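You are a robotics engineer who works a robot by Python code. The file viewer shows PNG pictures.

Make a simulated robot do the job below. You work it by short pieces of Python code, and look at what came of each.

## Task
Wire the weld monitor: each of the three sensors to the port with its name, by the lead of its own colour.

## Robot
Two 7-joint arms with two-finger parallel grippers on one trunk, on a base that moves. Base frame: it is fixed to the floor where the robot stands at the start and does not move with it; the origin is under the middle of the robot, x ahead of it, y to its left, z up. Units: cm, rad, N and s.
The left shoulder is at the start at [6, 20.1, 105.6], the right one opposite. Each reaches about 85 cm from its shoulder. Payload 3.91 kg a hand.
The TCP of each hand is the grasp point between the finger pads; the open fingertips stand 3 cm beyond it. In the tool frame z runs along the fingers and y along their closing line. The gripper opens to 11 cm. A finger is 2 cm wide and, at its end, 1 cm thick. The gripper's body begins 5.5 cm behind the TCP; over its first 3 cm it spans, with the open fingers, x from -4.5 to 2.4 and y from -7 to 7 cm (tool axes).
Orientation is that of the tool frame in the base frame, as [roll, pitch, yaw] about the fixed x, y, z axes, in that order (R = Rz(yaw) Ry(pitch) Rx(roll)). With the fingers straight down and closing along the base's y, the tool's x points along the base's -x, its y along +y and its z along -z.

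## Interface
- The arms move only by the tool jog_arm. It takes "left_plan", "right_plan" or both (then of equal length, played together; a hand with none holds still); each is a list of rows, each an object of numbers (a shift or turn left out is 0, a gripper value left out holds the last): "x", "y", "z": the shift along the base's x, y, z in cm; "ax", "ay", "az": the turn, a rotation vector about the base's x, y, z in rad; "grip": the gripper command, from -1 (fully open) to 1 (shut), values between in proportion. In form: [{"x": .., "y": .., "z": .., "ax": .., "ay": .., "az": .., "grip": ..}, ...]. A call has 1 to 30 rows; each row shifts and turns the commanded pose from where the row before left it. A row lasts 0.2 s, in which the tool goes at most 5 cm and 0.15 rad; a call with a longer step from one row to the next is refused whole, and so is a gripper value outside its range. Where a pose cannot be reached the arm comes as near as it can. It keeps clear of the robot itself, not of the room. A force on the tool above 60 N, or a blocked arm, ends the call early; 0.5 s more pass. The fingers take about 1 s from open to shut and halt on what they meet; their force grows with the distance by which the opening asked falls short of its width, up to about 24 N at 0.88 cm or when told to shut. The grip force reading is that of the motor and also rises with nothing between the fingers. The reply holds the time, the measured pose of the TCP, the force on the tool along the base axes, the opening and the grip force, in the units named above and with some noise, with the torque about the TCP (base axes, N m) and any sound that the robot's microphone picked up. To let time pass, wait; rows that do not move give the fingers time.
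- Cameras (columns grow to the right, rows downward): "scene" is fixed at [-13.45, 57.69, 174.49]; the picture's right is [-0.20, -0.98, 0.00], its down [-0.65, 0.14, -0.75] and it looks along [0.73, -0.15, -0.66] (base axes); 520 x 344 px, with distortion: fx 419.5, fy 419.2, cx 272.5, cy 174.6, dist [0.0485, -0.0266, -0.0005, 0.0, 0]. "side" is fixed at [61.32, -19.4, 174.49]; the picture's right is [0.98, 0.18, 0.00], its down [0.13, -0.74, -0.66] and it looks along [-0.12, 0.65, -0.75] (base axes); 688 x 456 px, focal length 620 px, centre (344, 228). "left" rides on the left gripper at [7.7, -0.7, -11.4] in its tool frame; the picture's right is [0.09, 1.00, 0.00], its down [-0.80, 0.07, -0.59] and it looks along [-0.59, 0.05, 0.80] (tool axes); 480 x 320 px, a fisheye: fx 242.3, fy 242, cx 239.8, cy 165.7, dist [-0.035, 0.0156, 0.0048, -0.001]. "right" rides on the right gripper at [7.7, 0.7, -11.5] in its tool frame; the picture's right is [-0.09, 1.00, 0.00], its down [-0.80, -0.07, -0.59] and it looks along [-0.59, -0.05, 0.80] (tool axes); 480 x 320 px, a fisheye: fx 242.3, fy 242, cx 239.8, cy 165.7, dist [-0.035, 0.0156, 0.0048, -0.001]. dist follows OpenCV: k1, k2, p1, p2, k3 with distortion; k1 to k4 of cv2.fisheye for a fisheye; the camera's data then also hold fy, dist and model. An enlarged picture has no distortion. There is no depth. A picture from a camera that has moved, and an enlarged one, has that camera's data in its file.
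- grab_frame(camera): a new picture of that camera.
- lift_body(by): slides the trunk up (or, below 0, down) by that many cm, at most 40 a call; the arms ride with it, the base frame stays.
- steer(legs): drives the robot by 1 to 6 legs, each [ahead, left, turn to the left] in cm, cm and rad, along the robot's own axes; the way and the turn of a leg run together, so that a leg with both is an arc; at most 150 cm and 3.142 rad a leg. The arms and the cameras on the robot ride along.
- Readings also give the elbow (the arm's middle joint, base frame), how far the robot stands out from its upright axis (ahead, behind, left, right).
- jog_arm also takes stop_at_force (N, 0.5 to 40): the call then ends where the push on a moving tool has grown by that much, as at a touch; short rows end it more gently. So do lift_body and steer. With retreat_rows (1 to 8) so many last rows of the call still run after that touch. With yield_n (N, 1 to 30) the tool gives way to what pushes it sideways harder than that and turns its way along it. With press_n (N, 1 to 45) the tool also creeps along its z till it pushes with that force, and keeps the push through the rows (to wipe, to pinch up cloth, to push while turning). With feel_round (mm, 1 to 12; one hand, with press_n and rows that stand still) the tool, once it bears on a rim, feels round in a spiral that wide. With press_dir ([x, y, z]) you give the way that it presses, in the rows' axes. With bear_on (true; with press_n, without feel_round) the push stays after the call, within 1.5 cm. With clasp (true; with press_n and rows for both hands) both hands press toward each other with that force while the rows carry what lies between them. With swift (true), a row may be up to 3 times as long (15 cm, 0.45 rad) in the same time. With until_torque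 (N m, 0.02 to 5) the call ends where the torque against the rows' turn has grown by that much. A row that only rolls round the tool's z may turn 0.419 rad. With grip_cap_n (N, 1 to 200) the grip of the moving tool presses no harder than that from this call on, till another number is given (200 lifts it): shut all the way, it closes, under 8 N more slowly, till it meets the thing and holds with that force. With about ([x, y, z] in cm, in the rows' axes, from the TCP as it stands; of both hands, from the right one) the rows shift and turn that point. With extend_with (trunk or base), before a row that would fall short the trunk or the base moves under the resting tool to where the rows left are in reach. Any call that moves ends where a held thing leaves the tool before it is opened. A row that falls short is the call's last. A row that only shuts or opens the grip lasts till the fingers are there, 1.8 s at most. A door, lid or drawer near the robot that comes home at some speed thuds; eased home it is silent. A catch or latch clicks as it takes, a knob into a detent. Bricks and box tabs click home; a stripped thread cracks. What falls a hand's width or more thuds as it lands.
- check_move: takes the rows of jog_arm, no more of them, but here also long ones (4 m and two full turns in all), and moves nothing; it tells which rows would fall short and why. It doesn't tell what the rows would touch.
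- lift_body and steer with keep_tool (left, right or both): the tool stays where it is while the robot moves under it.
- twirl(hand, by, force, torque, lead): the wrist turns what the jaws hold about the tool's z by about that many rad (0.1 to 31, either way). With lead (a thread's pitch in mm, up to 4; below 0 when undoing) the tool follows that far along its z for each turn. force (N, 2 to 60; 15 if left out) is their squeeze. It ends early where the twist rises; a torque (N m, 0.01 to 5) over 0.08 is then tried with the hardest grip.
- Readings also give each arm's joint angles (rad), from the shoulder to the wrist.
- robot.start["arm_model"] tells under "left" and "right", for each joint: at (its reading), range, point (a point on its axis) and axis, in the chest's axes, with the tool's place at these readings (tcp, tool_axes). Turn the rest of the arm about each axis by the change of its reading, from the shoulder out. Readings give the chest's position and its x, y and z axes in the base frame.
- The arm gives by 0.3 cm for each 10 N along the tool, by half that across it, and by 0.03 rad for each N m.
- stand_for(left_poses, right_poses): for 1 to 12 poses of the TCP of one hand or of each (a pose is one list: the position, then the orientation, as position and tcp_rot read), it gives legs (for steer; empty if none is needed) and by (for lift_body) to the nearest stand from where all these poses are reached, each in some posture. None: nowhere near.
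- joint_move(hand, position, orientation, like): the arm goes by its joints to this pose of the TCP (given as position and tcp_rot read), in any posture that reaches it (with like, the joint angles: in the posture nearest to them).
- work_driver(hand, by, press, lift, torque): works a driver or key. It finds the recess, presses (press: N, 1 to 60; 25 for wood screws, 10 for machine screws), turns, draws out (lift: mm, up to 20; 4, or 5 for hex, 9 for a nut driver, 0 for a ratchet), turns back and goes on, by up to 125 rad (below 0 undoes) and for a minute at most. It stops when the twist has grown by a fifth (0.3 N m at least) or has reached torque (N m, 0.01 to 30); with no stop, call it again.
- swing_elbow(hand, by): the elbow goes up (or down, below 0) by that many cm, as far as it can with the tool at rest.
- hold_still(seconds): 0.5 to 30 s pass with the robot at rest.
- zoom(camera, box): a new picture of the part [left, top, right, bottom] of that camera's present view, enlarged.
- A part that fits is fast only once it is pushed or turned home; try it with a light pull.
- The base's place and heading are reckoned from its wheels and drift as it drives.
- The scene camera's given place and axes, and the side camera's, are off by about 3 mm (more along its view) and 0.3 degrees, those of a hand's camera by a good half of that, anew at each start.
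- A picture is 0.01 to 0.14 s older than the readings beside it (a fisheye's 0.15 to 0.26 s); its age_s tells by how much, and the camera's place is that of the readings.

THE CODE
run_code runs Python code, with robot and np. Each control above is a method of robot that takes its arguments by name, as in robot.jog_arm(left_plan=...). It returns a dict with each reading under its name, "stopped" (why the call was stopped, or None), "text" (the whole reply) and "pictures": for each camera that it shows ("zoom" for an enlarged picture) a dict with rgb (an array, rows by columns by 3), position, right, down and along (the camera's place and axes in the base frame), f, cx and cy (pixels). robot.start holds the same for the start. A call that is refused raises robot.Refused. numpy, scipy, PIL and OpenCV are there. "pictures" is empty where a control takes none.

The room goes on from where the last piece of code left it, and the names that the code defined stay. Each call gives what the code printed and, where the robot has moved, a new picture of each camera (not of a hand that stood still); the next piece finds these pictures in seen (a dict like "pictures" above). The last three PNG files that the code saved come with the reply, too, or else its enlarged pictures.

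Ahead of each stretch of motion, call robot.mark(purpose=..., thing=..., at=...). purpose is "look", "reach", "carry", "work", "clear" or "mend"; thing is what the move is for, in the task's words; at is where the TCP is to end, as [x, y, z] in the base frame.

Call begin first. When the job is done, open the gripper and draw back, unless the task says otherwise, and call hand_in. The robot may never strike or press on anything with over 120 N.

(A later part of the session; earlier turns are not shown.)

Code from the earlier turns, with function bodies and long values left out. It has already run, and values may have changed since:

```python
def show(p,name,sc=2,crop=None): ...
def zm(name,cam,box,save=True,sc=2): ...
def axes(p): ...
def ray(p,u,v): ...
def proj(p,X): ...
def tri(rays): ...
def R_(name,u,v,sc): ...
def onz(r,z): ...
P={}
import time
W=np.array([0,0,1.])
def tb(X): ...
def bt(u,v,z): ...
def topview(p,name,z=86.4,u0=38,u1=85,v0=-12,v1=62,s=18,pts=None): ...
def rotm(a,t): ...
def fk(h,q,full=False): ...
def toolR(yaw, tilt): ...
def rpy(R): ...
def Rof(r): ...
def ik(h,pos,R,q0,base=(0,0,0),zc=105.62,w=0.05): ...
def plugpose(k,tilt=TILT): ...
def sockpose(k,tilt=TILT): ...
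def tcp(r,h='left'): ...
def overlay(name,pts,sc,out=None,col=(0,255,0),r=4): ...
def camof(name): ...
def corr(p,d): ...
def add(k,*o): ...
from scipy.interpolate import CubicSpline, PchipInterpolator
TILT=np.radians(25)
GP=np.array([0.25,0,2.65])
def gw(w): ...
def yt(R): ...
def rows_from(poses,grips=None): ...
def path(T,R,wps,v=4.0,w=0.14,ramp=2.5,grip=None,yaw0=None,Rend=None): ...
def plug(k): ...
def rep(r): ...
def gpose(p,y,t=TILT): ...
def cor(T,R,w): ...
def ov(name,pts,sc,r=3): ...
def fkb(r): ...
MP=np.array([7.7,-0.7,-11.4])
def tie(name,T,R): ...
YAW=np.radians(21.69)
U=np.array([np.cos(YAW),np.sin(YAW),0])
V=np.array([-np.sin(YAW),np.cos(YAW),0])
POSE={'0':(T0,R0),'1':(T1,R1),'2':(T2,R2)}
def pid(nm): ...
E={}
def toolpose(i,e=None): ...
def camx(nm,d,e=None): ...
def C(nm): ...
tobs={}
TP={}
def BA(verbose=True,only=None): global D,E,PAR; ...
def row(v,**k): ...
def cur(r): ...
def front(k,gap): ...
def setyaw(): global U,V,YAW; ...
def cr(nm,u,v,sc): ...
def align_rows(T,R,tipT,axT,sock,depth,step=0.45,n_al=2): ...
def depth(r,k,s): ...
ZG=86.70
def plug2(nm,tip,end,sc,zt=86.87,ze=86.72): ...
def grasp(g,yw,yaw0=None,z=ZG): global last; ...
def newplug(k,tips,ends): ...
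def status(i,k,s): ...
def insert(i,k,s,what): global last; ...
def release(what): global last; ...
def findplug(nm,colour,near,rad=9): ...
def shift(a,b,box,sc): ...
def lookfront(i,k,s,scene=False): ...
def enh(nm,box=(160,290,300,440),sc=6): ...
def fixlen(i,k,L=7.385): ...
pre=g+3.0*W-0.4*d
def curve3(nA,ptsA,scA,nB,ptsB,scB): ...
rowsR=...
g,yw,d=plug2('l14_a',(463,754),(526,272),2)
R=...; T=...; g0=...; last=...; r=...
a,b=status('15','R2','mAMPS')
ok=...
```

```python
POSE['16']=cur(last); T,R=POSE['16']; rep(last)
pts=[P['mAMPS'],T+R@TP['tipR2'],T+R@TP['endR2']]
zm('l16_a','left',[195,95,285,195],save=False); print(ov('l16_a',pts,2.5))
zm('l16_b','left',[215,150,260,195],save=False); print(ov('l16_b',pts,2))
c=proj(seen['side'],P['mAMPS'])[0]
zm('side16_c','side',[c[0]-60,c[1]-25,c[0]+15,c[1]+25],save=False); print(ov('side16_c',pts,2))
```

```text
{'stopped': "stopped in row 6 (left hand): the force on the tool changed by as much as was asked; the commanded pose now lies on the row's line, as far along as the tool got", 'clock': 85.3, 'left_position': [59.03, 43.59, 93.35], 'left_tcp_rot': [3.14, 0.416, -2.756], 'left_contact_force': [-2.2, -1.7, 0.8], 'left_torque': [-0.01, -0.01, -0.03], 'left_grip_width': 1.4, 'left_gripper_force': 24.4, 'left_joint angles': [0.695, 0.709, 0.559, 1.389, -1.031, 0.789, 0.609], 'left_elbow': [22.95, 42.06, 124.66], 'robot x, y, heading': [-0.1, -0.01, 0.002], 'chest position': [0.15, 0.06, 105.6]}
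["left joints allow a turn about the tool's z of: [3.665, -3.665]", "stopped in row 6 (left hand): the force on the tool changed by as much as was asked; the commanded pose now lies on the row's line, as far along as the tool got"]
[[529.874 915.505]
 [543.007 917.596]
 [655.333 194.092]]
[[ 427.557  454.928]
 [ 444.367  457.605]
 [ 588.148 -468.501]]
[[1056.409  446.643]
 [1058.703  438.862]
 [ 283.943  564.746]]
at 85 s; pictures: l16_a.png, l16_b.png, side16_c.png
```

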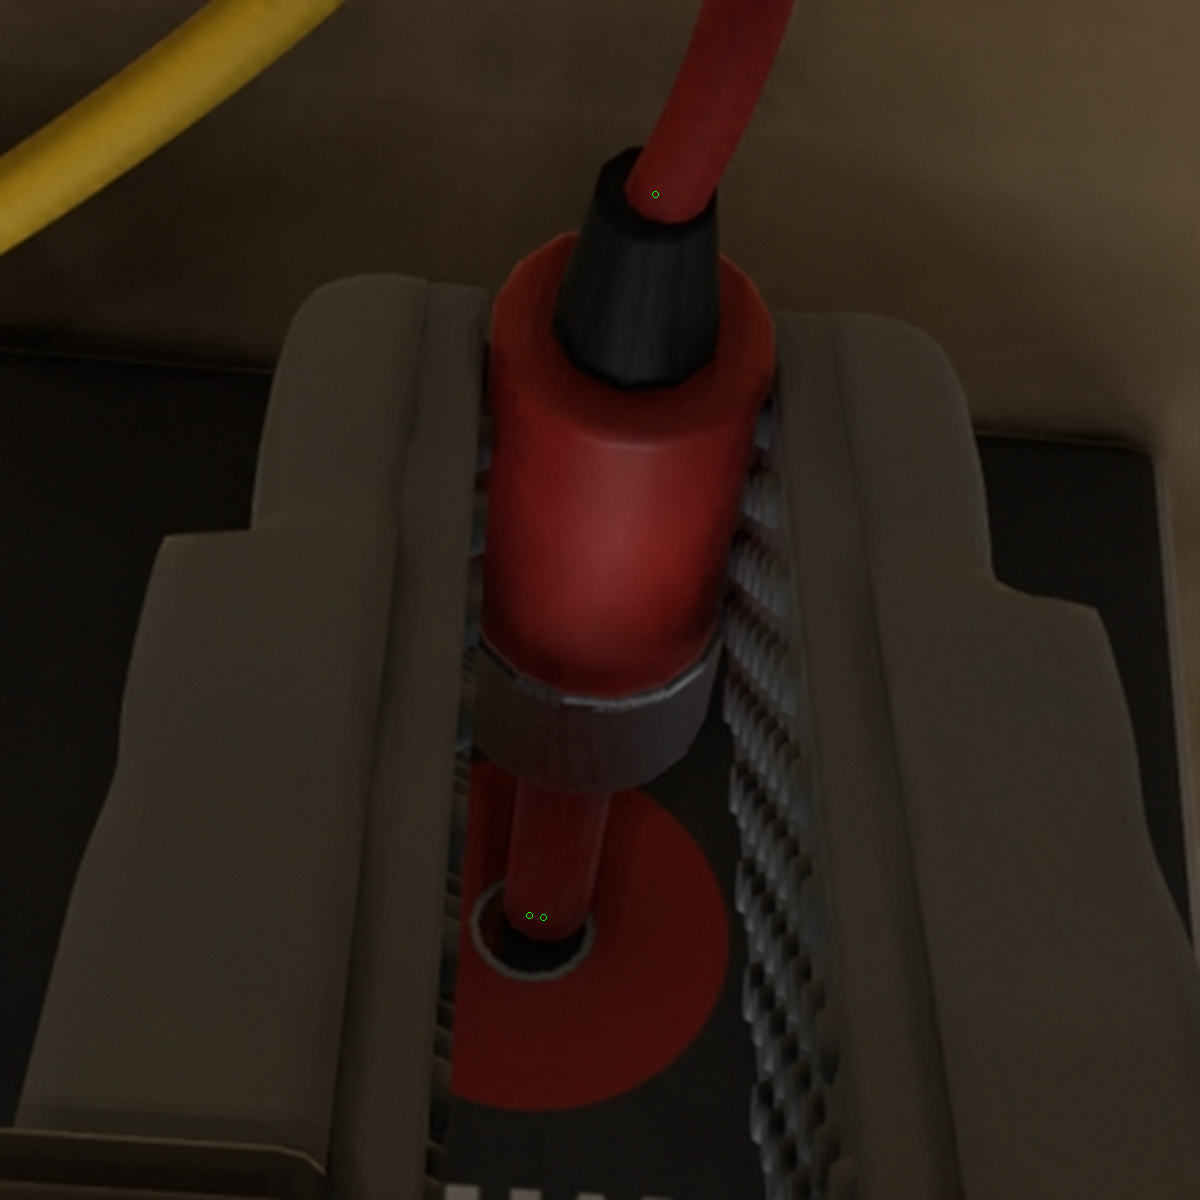

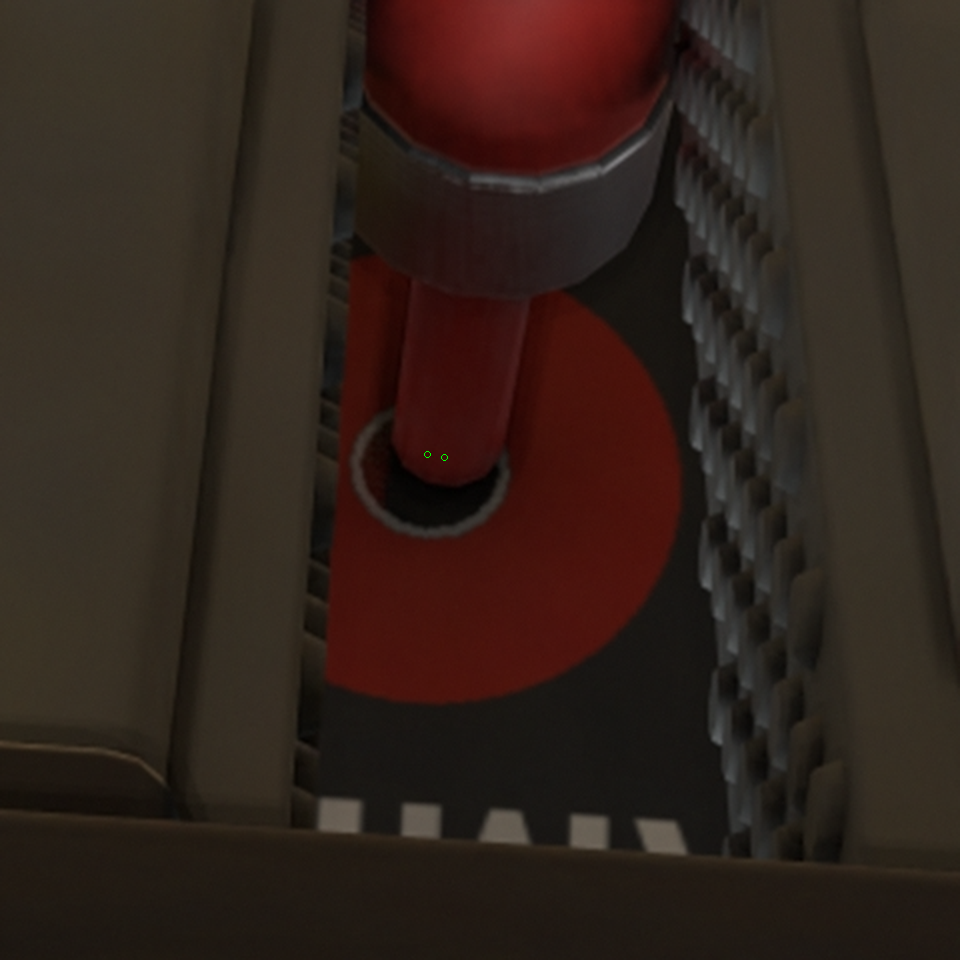

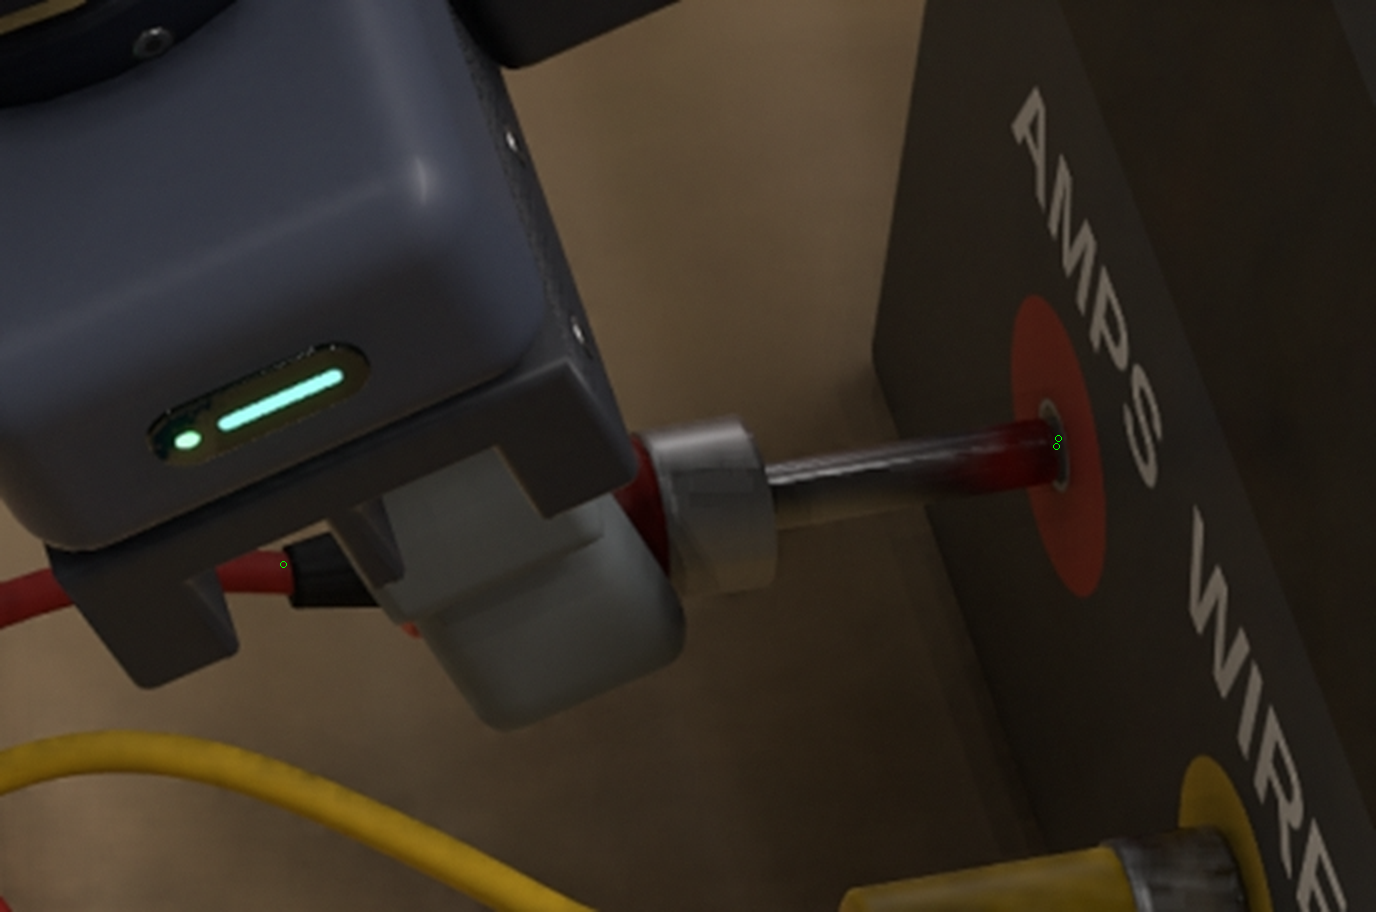

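```python
add('mAMPS',('l16_b',431,470,2),('side16_c',1054,446,2))
tobs['tipR2']+=[('l16_b',446,459,2),('side16_c',1064,448,2)]
tobs['endR2']+=[('side16_c',290,576,2)]
BA(only=['mAMPS']); a,b=status('16','R2','mAMPS')
def seat(i,k,s,first):
    global last
    e=E[i][:3]
    def dep(r): T,R=cur(r); return tb(T+e+R@TP['tip'+k]-P[s]),tb(r['left_contact_force'])
    r=robot.jog_arm(left_plan=first,stop_at_force=8); last=r; a,f=dep(r); print('in',r['stopped'],a,f)
    if r['stopped'] or a[0]<0.9: return False
    adv=3.62-(a[0]+0.035*max(0,-f[0]))
    r=robot.jog_arm(left_plan=[row(adv*w*U) for w in (.22,.22,.19,.14,.12,.11)],stop_at_force=17); last=r; a,f=dep(r)
    snap=[l for l in r['text'].split('\n') if 'heard' in l]; print('home',r['stopped'],a,f,snap)
    if not snap or a[0]<2.75: return False
    back=float(np.clip(0.041*(-f[0])+0.2,0.4,1.0))
    r=robot.jog_arm(left_plan=[row(-back*.4*U),row(-back*.35*U),row(-back*.25*U),{},{}]); last=r; a2,f2=dep(r)
    print('pull',back,a2,f2,tb(r.get('left_mean force',[0,0,0])),[l for l in r['text'].split('\n') if 'heard' in l])
    return a2[0]>a[0]-0.35 and f2[0]>1.5
lat=-0.075*V+0.11*W
if abs(b[1]-0.075)<0.05 and abs(b[2]+0.11)<0.07:
    T,R=cur(last); robot.mark(purpose='work',thing='red lead into the AMPS port',at=[float(x) for x in T+2.9*U])
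    ok=seat('16','R2','mAMPS',[row(-0.18*U+0.5*lat),row(0.5*lat),row(0.25*U),row(0.4*U),row(0.45*U),row(0.45*U)]); print(ok)
```

```text
hw,zs,zt,uf,yaw [ 0.077 90.899 86.163 77.033 21.661]
scene [-0.107  0.068 -0.196] [ 0.104  0.273 -0.074]
side [ 0.206 -0.095  0.419] [-0.123  0.12  -0.103]
left [-0.098 -0.076  0.421] [ 0.025 -0.028 -0.059]
right [-0.242 -0.012  0.009] [-0.072  0.086 -0.191]
pose 12 [-0.017 -0.019 -0.047] [-0.006  0.013 -0.003]
pose 14 [ 0.  0. -0.] [ 0.  0. -0.]
pose 15 [ 0.005 -0.04   0.127] [ 0.013 -0.038 -0.001]
pose 16 [ 0.019 -0.015 -0.082] [-0.004  0.004  0.01 ]
mAMPS [64.754 45.656 90.9  ] [77.032 18.539 90.9  ]
tipR2 [-4.631 -0.059  4.739]
endR2 [ 2.109 -0.003  1.77 ]
tip-sock [ 0.113  0.077 -0.142] axis [7.365 0.006 0.007] 7.364553104133563
direct [ 0.139  0.081 -0.158] [0.006 0.006] [0.002 0.002]
in None [ 1.458 -0.035 -0.003] [-2.635 -0.675  2.1  ]
home None [ 3.035 -0.03  -0.045] [-14.668  -0.632   4.9  ] ['heard: snap']
pull 0.8014027789091074 [ 3.039 -0.073  0.053] [ 6.224 -1.395 -0.2  ] [ 5.563 -0.595  0.05 ] []
True
at 90 s; pictures: scene, left, side
```

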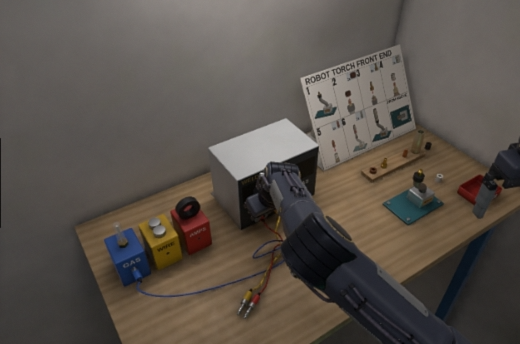

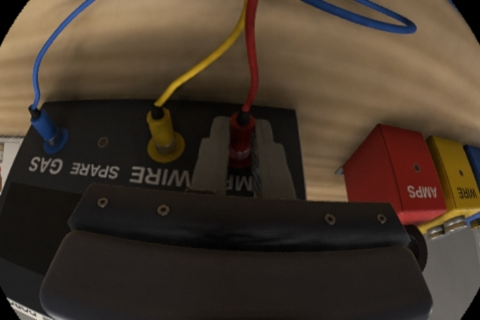

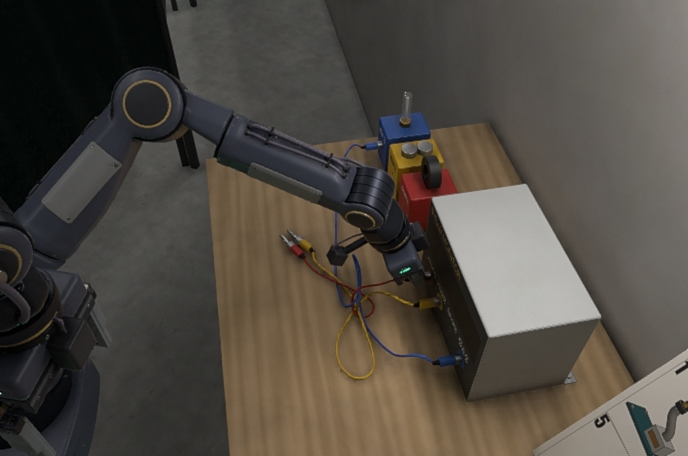

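```python
zm('sc17_a','scene',[222,272,292,322],sc=2.5); zm('side17_a','side',[265,218,355,278],sc=2); zm('side17_b','side',[290,235,425,335],sc=2)
```

```text
at 90 s; pictures: sc17_a.png, side17_a.png, side17_b.png
```

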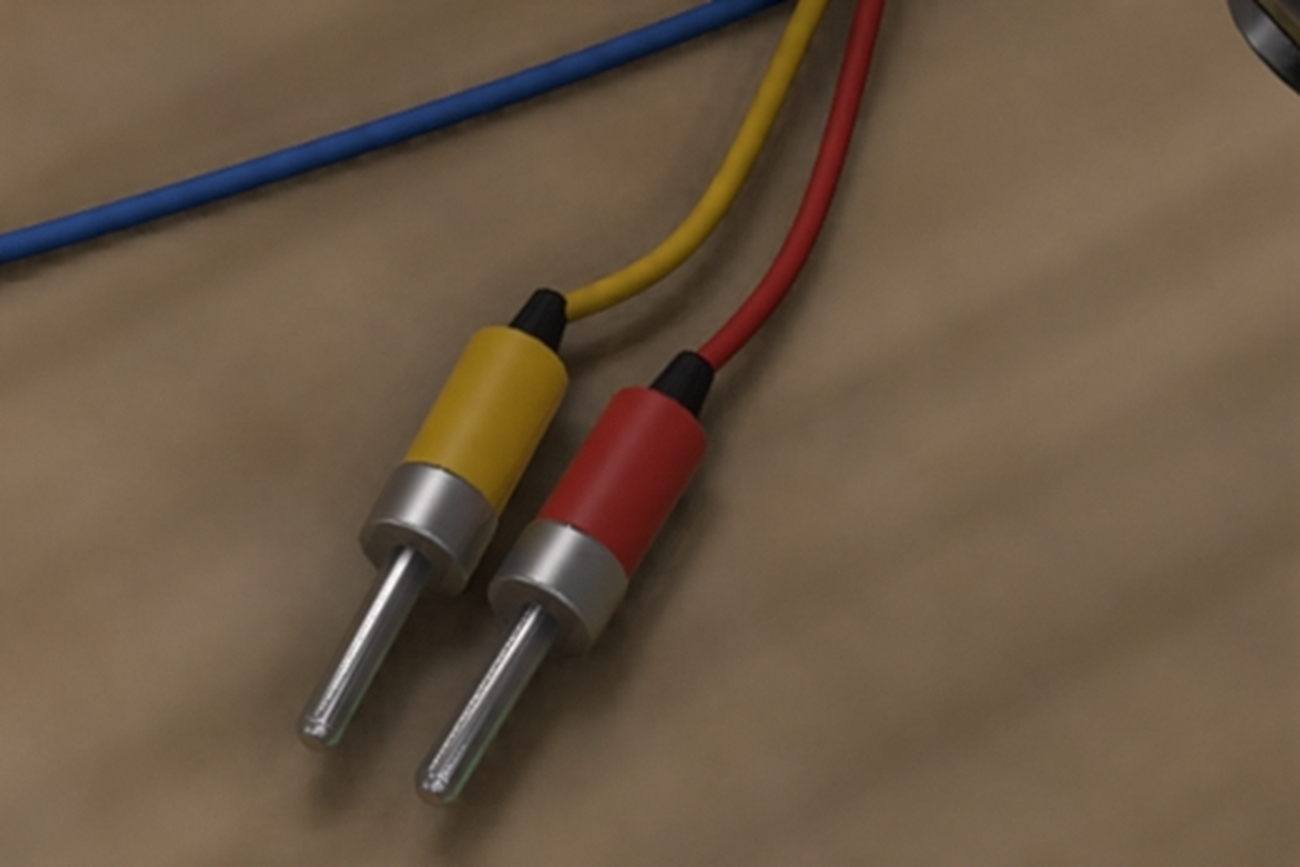

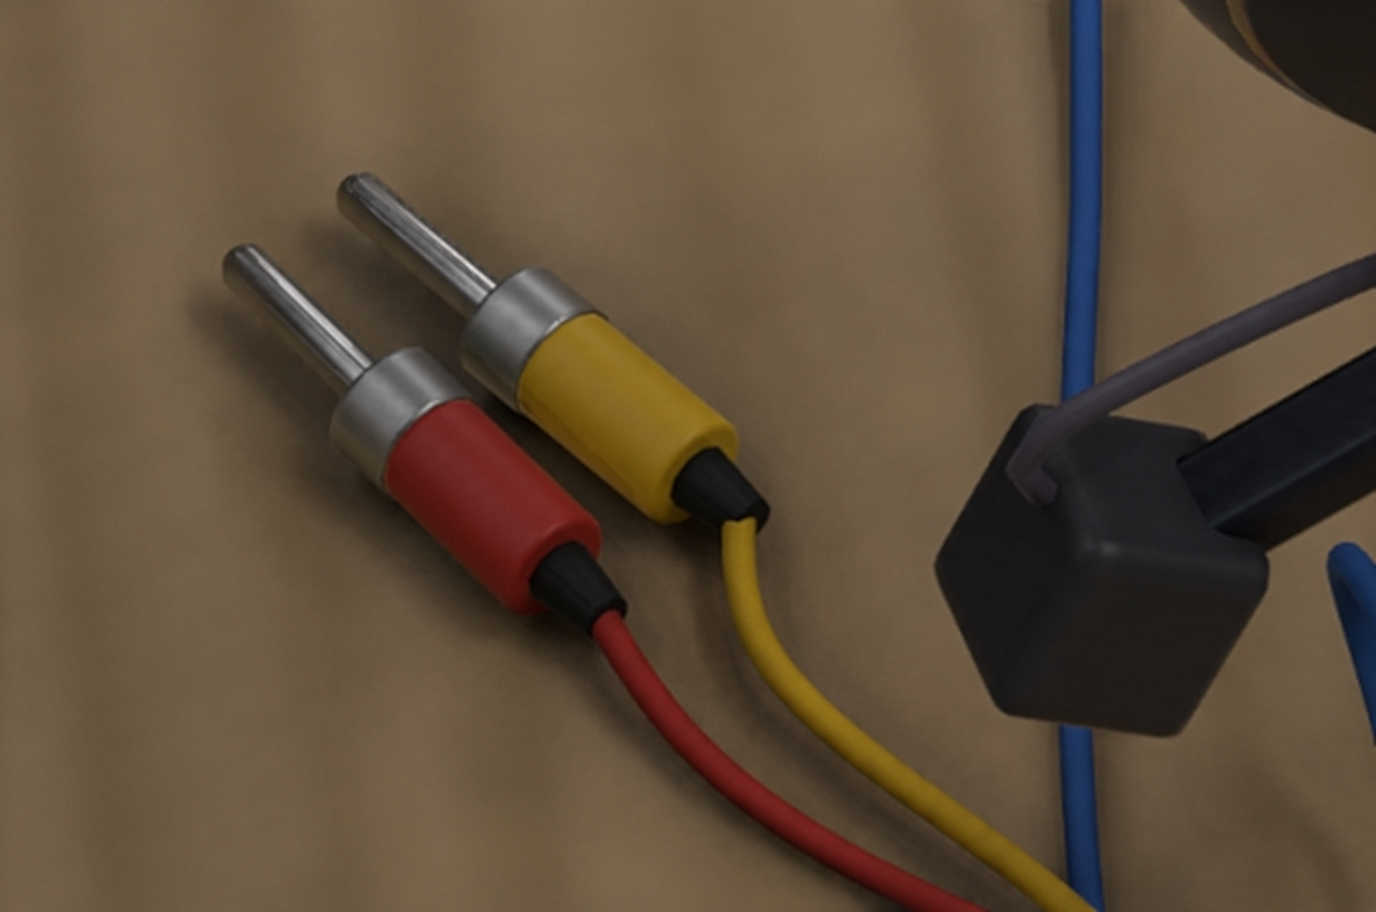

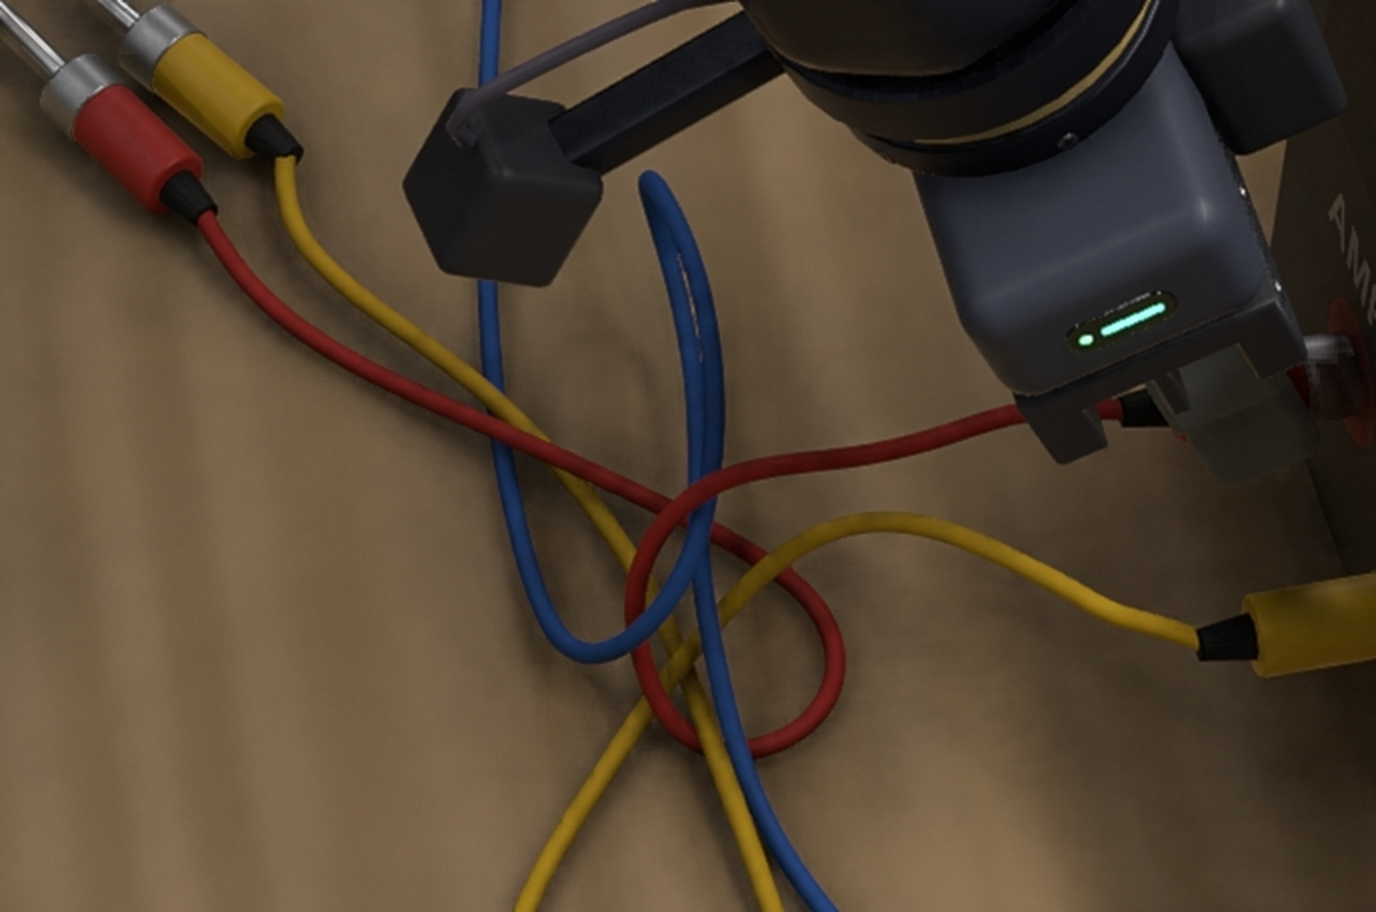

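```python
def plug3(a,b):
    tip,e1=tri([cr(*o) for o in a]); end,e2=tri([cr(*o) for o in b]); d=tip-end; L=np.linalg.norm(d); dz=d[2]; d[2]=0; d/=np.linalg.norm(d)
    g=(tip+end)/2-1.47*d; print(tb(tip),tb(end),'L',round(L,2),'yaw',round(np.degrees(np.arctan2(d[1],d[0])),1),np.round(e1+e2,2)); return g,np.arctan2(d[1],d[0]),d
Yp=plug3([('sc17_a',313,736,2.5),('side17_a',345,181,2)],[('sc17_a',548,305,2.5),('side17_a',752,513,2)])
Rp=plug3([('sc17_a',433,790,2.5),('side17_a',231,252,2)],[('sc17_a',696,366,2.5),('side17_a',609,612,2)])
n=np.cross(W,Yp[2])
for s_ in (0,1,1.5,2.2,3,3.4,4.4,7):
    p=Yp[0]+(s_-2.2)*Yp[2]; t=((p-Rp[0])@Yp[2])/(Rp[2]@Yp[2]); print(s_,round((Rp[0]+t*Rp[2]-p)@n,2),round(t+2.2,2))
zm('sc17_b','scene',[235,215,310,280],sc=2.5)
```

```text
[55.199 36.987 86.92 ] [59.234 30.959 86.676] L 7.26 yaw 145.4 [0.01 0.01 0.02 0.02]
[53.661 36.081 86.95 ] [57.3   29.776 86.688] L 7.28 yaw 141.6 [0.01 0.01 0.03 0.03]
0 2.27 -0.11
1 2.21 0.9
1.5 2.17 1.4
2.2 2.13 2.1
3 2.07 2.9
3.4 2.05 3.3
4.4 1.98 4.3
7 1.81 6.91
at 90 s; pictures: sc17_b.png
```

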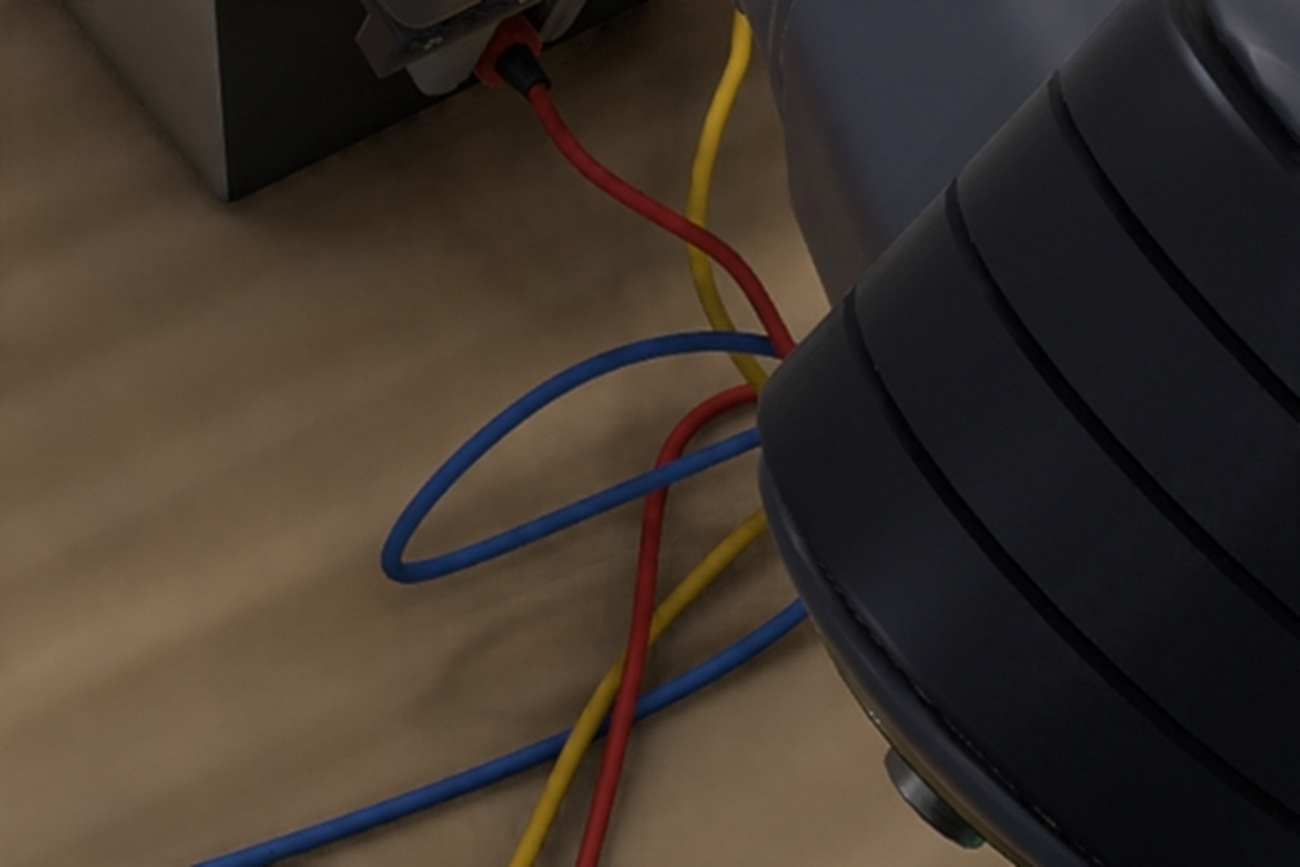

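```python
curve3('sc17_b',[(740,437),(600,503),(480,555),(395,568),(440,480),(540,398),(650,349),(750,343)],2.5,'side17_b',[(600,655),(660,615),(695,540),(697,440),(680,310),(660,230),(648,180),(675,215),(703,290),(714,400),(705,520),(712,640),(740,750)],2)
g,yw,d=Yp; g=g.copy(); g[2]=ZG; n=np.cross(W,d)
OPEN=2.7
gg=g+n*(1.07-0.5-OPEN/2)          # inner finger in the middle of the gap
pre=gg+2.2*W-2.6*d
print('camera at grasp',tb(gpose(gg,yw)[0]+gpose(gg,yw)[1]@MP),'at hover',tb(gpose(pre,yw)[0]+gpose(pre,yw)[1]@MP))
T,R=cur(last); g0=T+R@GP
rows,ps=path(T,R,[(g0-1.5*U+3.6*W,YAW+.08,TILT),(bt(68,27,96.5),YAW+.9,TILT),(bt(61.5,30.5,93.5),yw-.35,TILT),(pre,yw,TILT)],v=3.0,w=0.14,ramp=1.8,grip=lambda f:gw(3.4) if f<0.3 else gw(OPEN))
print(len(rows),robot.check_move(left_plan=rows)['text'])
for T_,R_2 in ps[::2]: print(tb(T_+R_2@GP),tb(T_+R_2@MP))
```

```text
(740, 437) [array([64.8, 19. , 88.4]), array([65. , 18.8, 88.1])]
(600, 503) [array([65.5, 21.8, 87.6]), array([65.7, 21.6, 87.3])]
(480, 555) [array([65.8, 24.3, 87.5]), array([66.3, 24. , 86.7])]
(395, 568) [array([65.7, 26.3, 88.6]), array([66.4, 25.9, 87.6])]
(440, 480) [array([65.4, 25.4, 90.9])]
(540, 398) [array([65. , 23.4, 92.5]), array([65.7, 23. , 91.5])]
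(650, 349) [array([65. , 21. , 92.3]), array([65.5, 20.6, 91.5])]
(750, 343) [array([64.8, 18.8, 91.1]), array([65. , 18.7, 90.9])]
camera at grasp [66.322 23.029 96.285] at hover [67.768 20.868 98.485]
18 every row is in reach
[74.75  18.502 90.947] [ 62.215  17.684 100.724]
[73.605 18.408 94.06 ] [ 60.992  16.958 103.662]
[71.197 21.223 95.78 ] [ 59.421  16.435 105.359]
[69.749 24.531 96.319] [ 59.745  16.683 105.896]
[68.085 26.943 96.5  ] [ 60.628  16.643 106.076]
[65.902 28.267 96.195] [ 61.57   16.313 105.773]
[63.761 29.438 95.311] [ 62.89   16.754 104.891]
[61.943 30.315 93.974] [ 64.6    17.884 103.555]
[60.653 30.833 91.352] [ 66.632  19.617 100.936]
[60.128 31.025 88.9  ] [67.768 20.868 98.485]
at 90 s; pictures: scene, side
```

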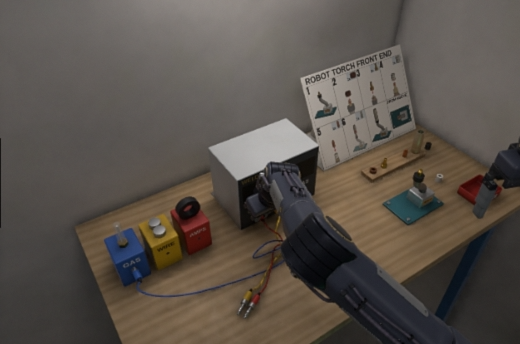

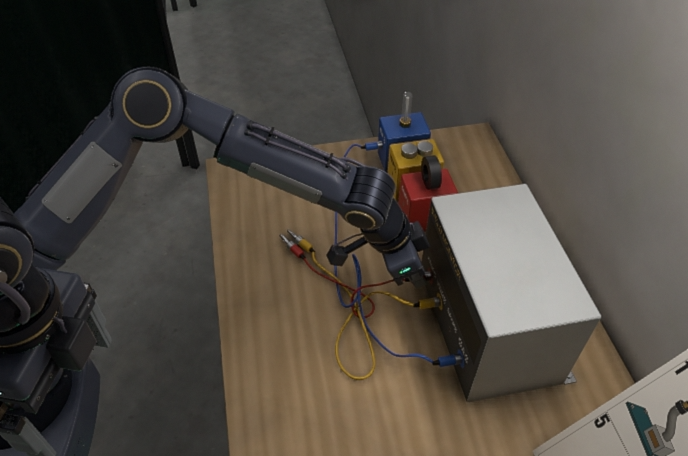

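```python
release('red lead in the AMPS port')
robot.mark(purpose='reach',thing='yellow lead, other plug',at=[float(x) for x in gpose(gg,yw)[0]])
T,R=cur(last); g0=T+R@GP
rows,ps=path(T,R,[(g0-1.5*U+3.6*W,YAW+.08,TILT),(bt(68,27,96.5),YAW+.9,TILT),(bt(61.5,30.5,93.5),yw-.35,TILT),(pre,yw,TILT)],v=3.0,w=0.14,ramp=2.2,grip=lambda f:gw(3.4) if f<0.3 else gw(OPEN))
r=robot.jog_arm(left_plan=rows); rep(r); last=r
time.sleep(0.3)
POSE['18']=cur(r); T,R=POSE['18']; print(tb(T+R@GP),tb(pre))
pts=[Yp[0]+5.1*Yp[2],Yp[0]-2.2*Yp[2],Rp[0]+5.1*Rp[2],Rp[0]-2.2*Rp[2]]+cor(T,R,r['left_grip_width'])
zm('l18_a','left',[190,75,300,185],save=False); print(ov('l18_a',pts,2.5))
zm('sc18_a','scene',[222,268,292,318],save=False); print(ov('sc18_a',pts,2.5))
```

```text
{'stopped': None, 'clock': 95.0, 'left_position': [45.01, 50.53, 91.39], 'left_tcp_rot': [3.139, 0.44, -0.602], 'left_contact_force': [-0.7, 0.3, -0.5], 'left_torque': [0.05, 0.01, 0.01], 'left_grip_width': 2.67, 'left_gripper_force': 0.0, 'left_joint angles': [0.518, 0.731, 0.119, 1.246, -0.785, 1.375, 2.423], 'left_elbow': [25.47, 39.11, 125.35], 'robot x, y, heading': [-0.1, -0.01, 0.002], 'chest position': [0.15, 0.11, 105.66]}
["left joints allow a turn about the tool's z of: [5.585, -0.698]"]
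[60.019 31.075 88.926] [60.128 31.025 88.9  ]
[[569.216 948.074]
 [670.212 420.64 ]
 [755.767 968.124]
 [995.721 461.059]
 [328.528 764.886]
 [341.093 486.007]
 [751.514 797.353]
 [796.716 523.773]]
[[314.557 809.868]
 [548.029 365.42 ]
 [434.391 863.007]
 [694.923 426.15 ]
 [370.142 272.912]
 [429.897 205.028]
 [559.575 341.952]
 [616.388 272.275]]
at 95 s; pictures: scene, left, side, l18_a.png, sc18_a.png
```

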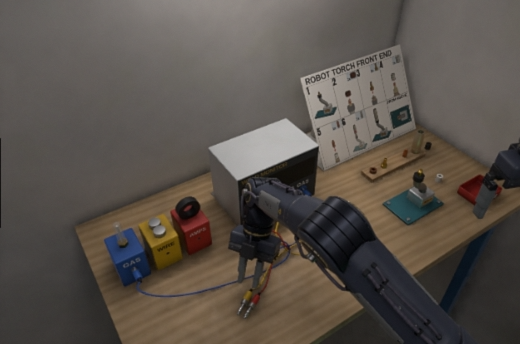

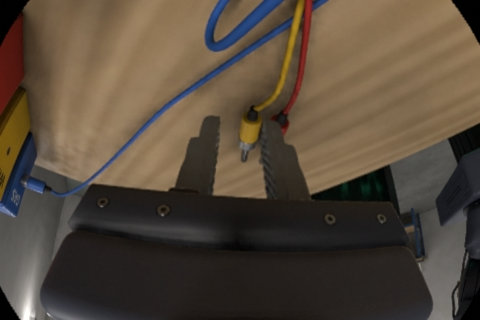

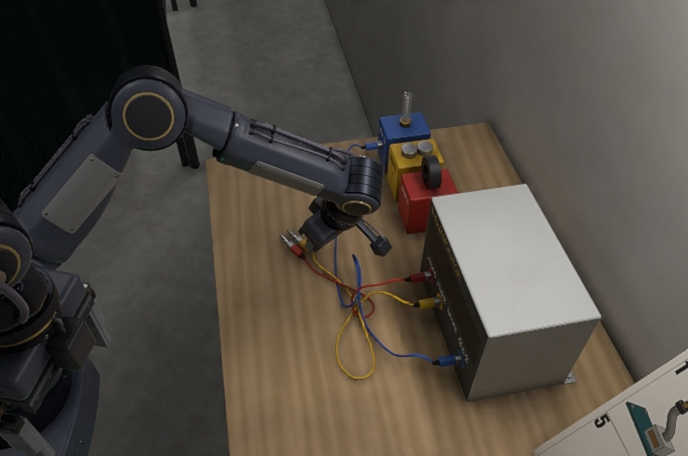

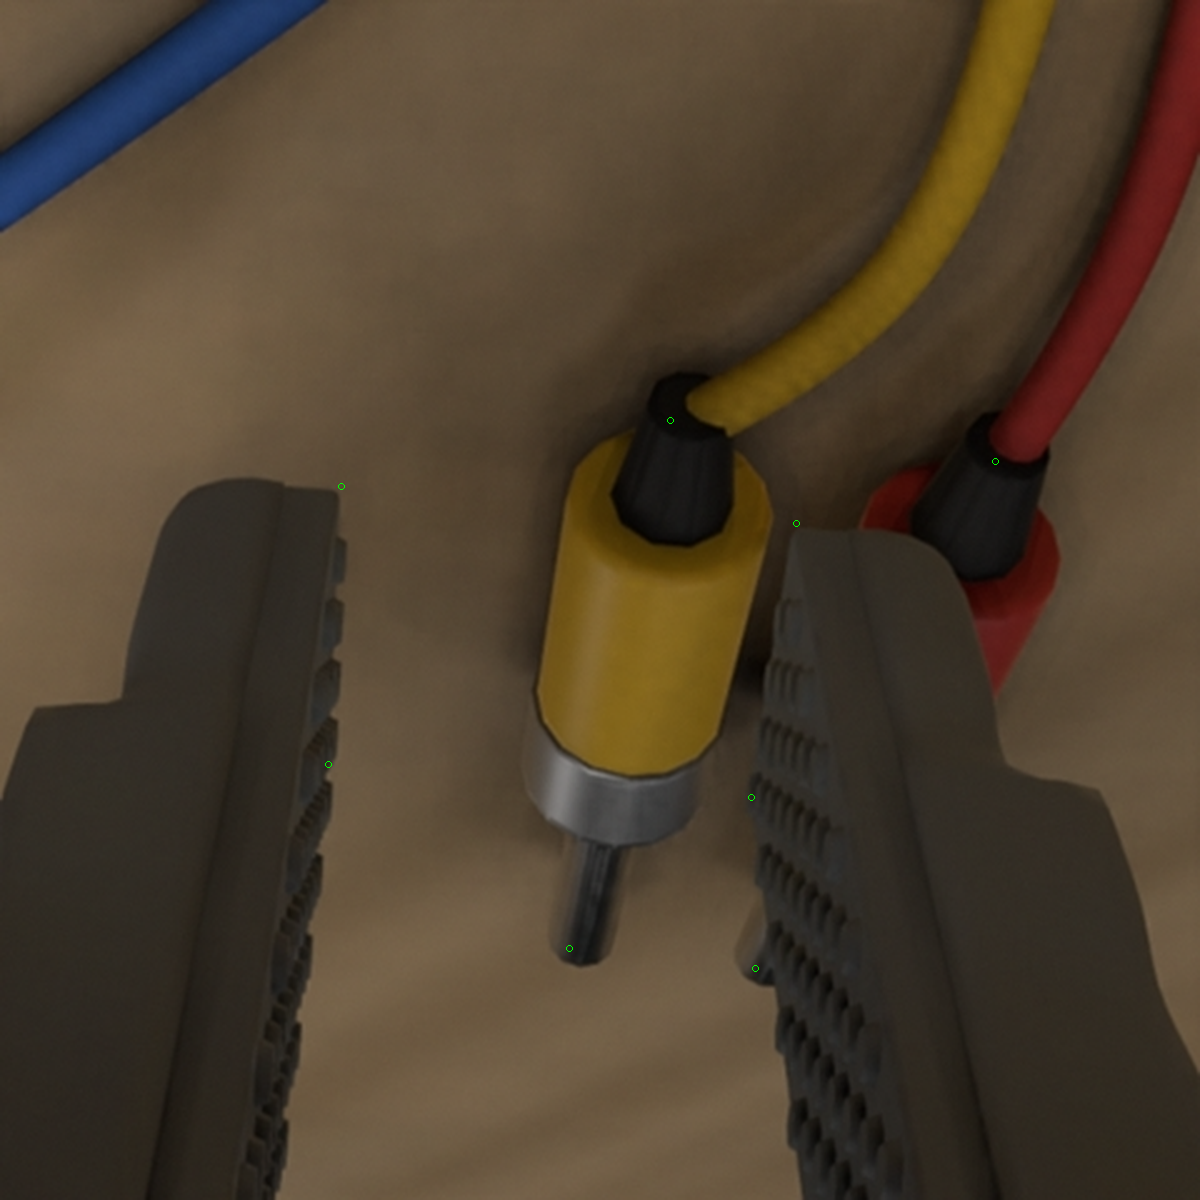

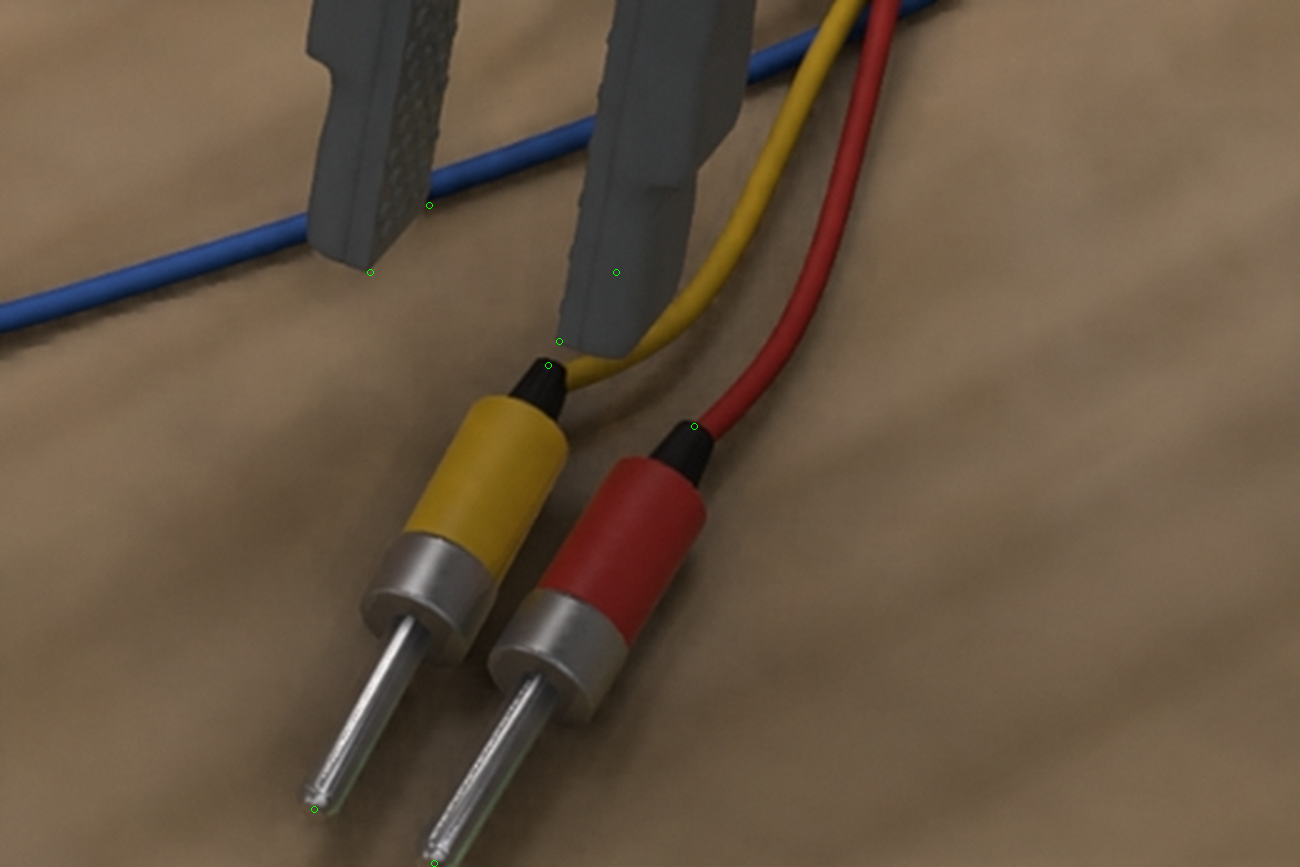

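```python
gY,ywY,dY=plug2('l18_a',(582,950),(686,407),2.5,zt=86.92,ze=86.68)
rend=onz(cr('l18_a',1008,445,2.5),86.68); n=np.cross(W,dY); print('red end offset',(rend-gY)@n)
ywm=ywY-0.02
gg=gY+n*(1.07-0.5-2.67/2+0.02); gg[2]=ZG
T,R=cur(last)
rows,ps=path(T,R,[(gg-1.9*dY+1.2*W,ywm,TILT),(gg-0.9*dY+0.55*W,ywm,TILT),(gg,ywm,TILT)],v=0.5,ramp=1.2)
r=robot.jog_arm(left_plan=rows,stop_at_force=4); rep(r); last=r
time.sleep(0.3)
POSE['19']=cur(r); T,R=POSE['19']; print(tb(T+R@GP),tb(gg))
pts=[gY+5.1*dY,gY-2.2*dY,T+R@np.array([-4.57,0,4.7]),T+R@np.array([2.17,0,1.68])]
zm('l19_a','left',[190,75,300,185],save=False); print(ov('l19_a',pts,2.5))
zm('sc19_a','scene',[222,275,292,325],save=False); print(ov('sc19_a',pts,2.5))
```

```text
plug [58.005 32.606 86.7  ] yaw 145.44618798798072 len 7.125606864202815
red end offset 2.251084056827026
{'stopped': None, 'clock': 97.2, 'left_position': [43.0, 51.64, 89.15], 'left_tcp_rot': [-3.141, 0.431, -0.623], 'left_contact_force': [0.9, 0.2, 1.7], 'left_torque': [-0.01, 0.0, 0.01], 'left_grip_width': 2.67, 'left_gripper_force': 0.1, 'left_joint angles': [0.564, 0.719, 0.101, 1.326, -0.801, 1.276, 2.412], 'left_elbow': [25.01, 40.09, 125.27], 'robot x, y, heading': [-0.1, -0.01, 0.002], 'chest position': [0.14, 0.11, 105.66]}
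["left joints allow a turn about the tool's z of: [5.585, -0.698]"]
[58.586 32.902 86.662] [58.625 33.02  86.7  ]
[[ 594.973 1038.614]
 [ 702.707  417.669]
 [ 501.144 1048.526]
 [ 593.283  412.263]]
[[325.162 689.697]
 [558.229 244.985]
 [271.178 668.646]
 [519.211 227.163]]
at 99 s; pictures: scene, left, side, l19_a.png, sc19_a.png
```

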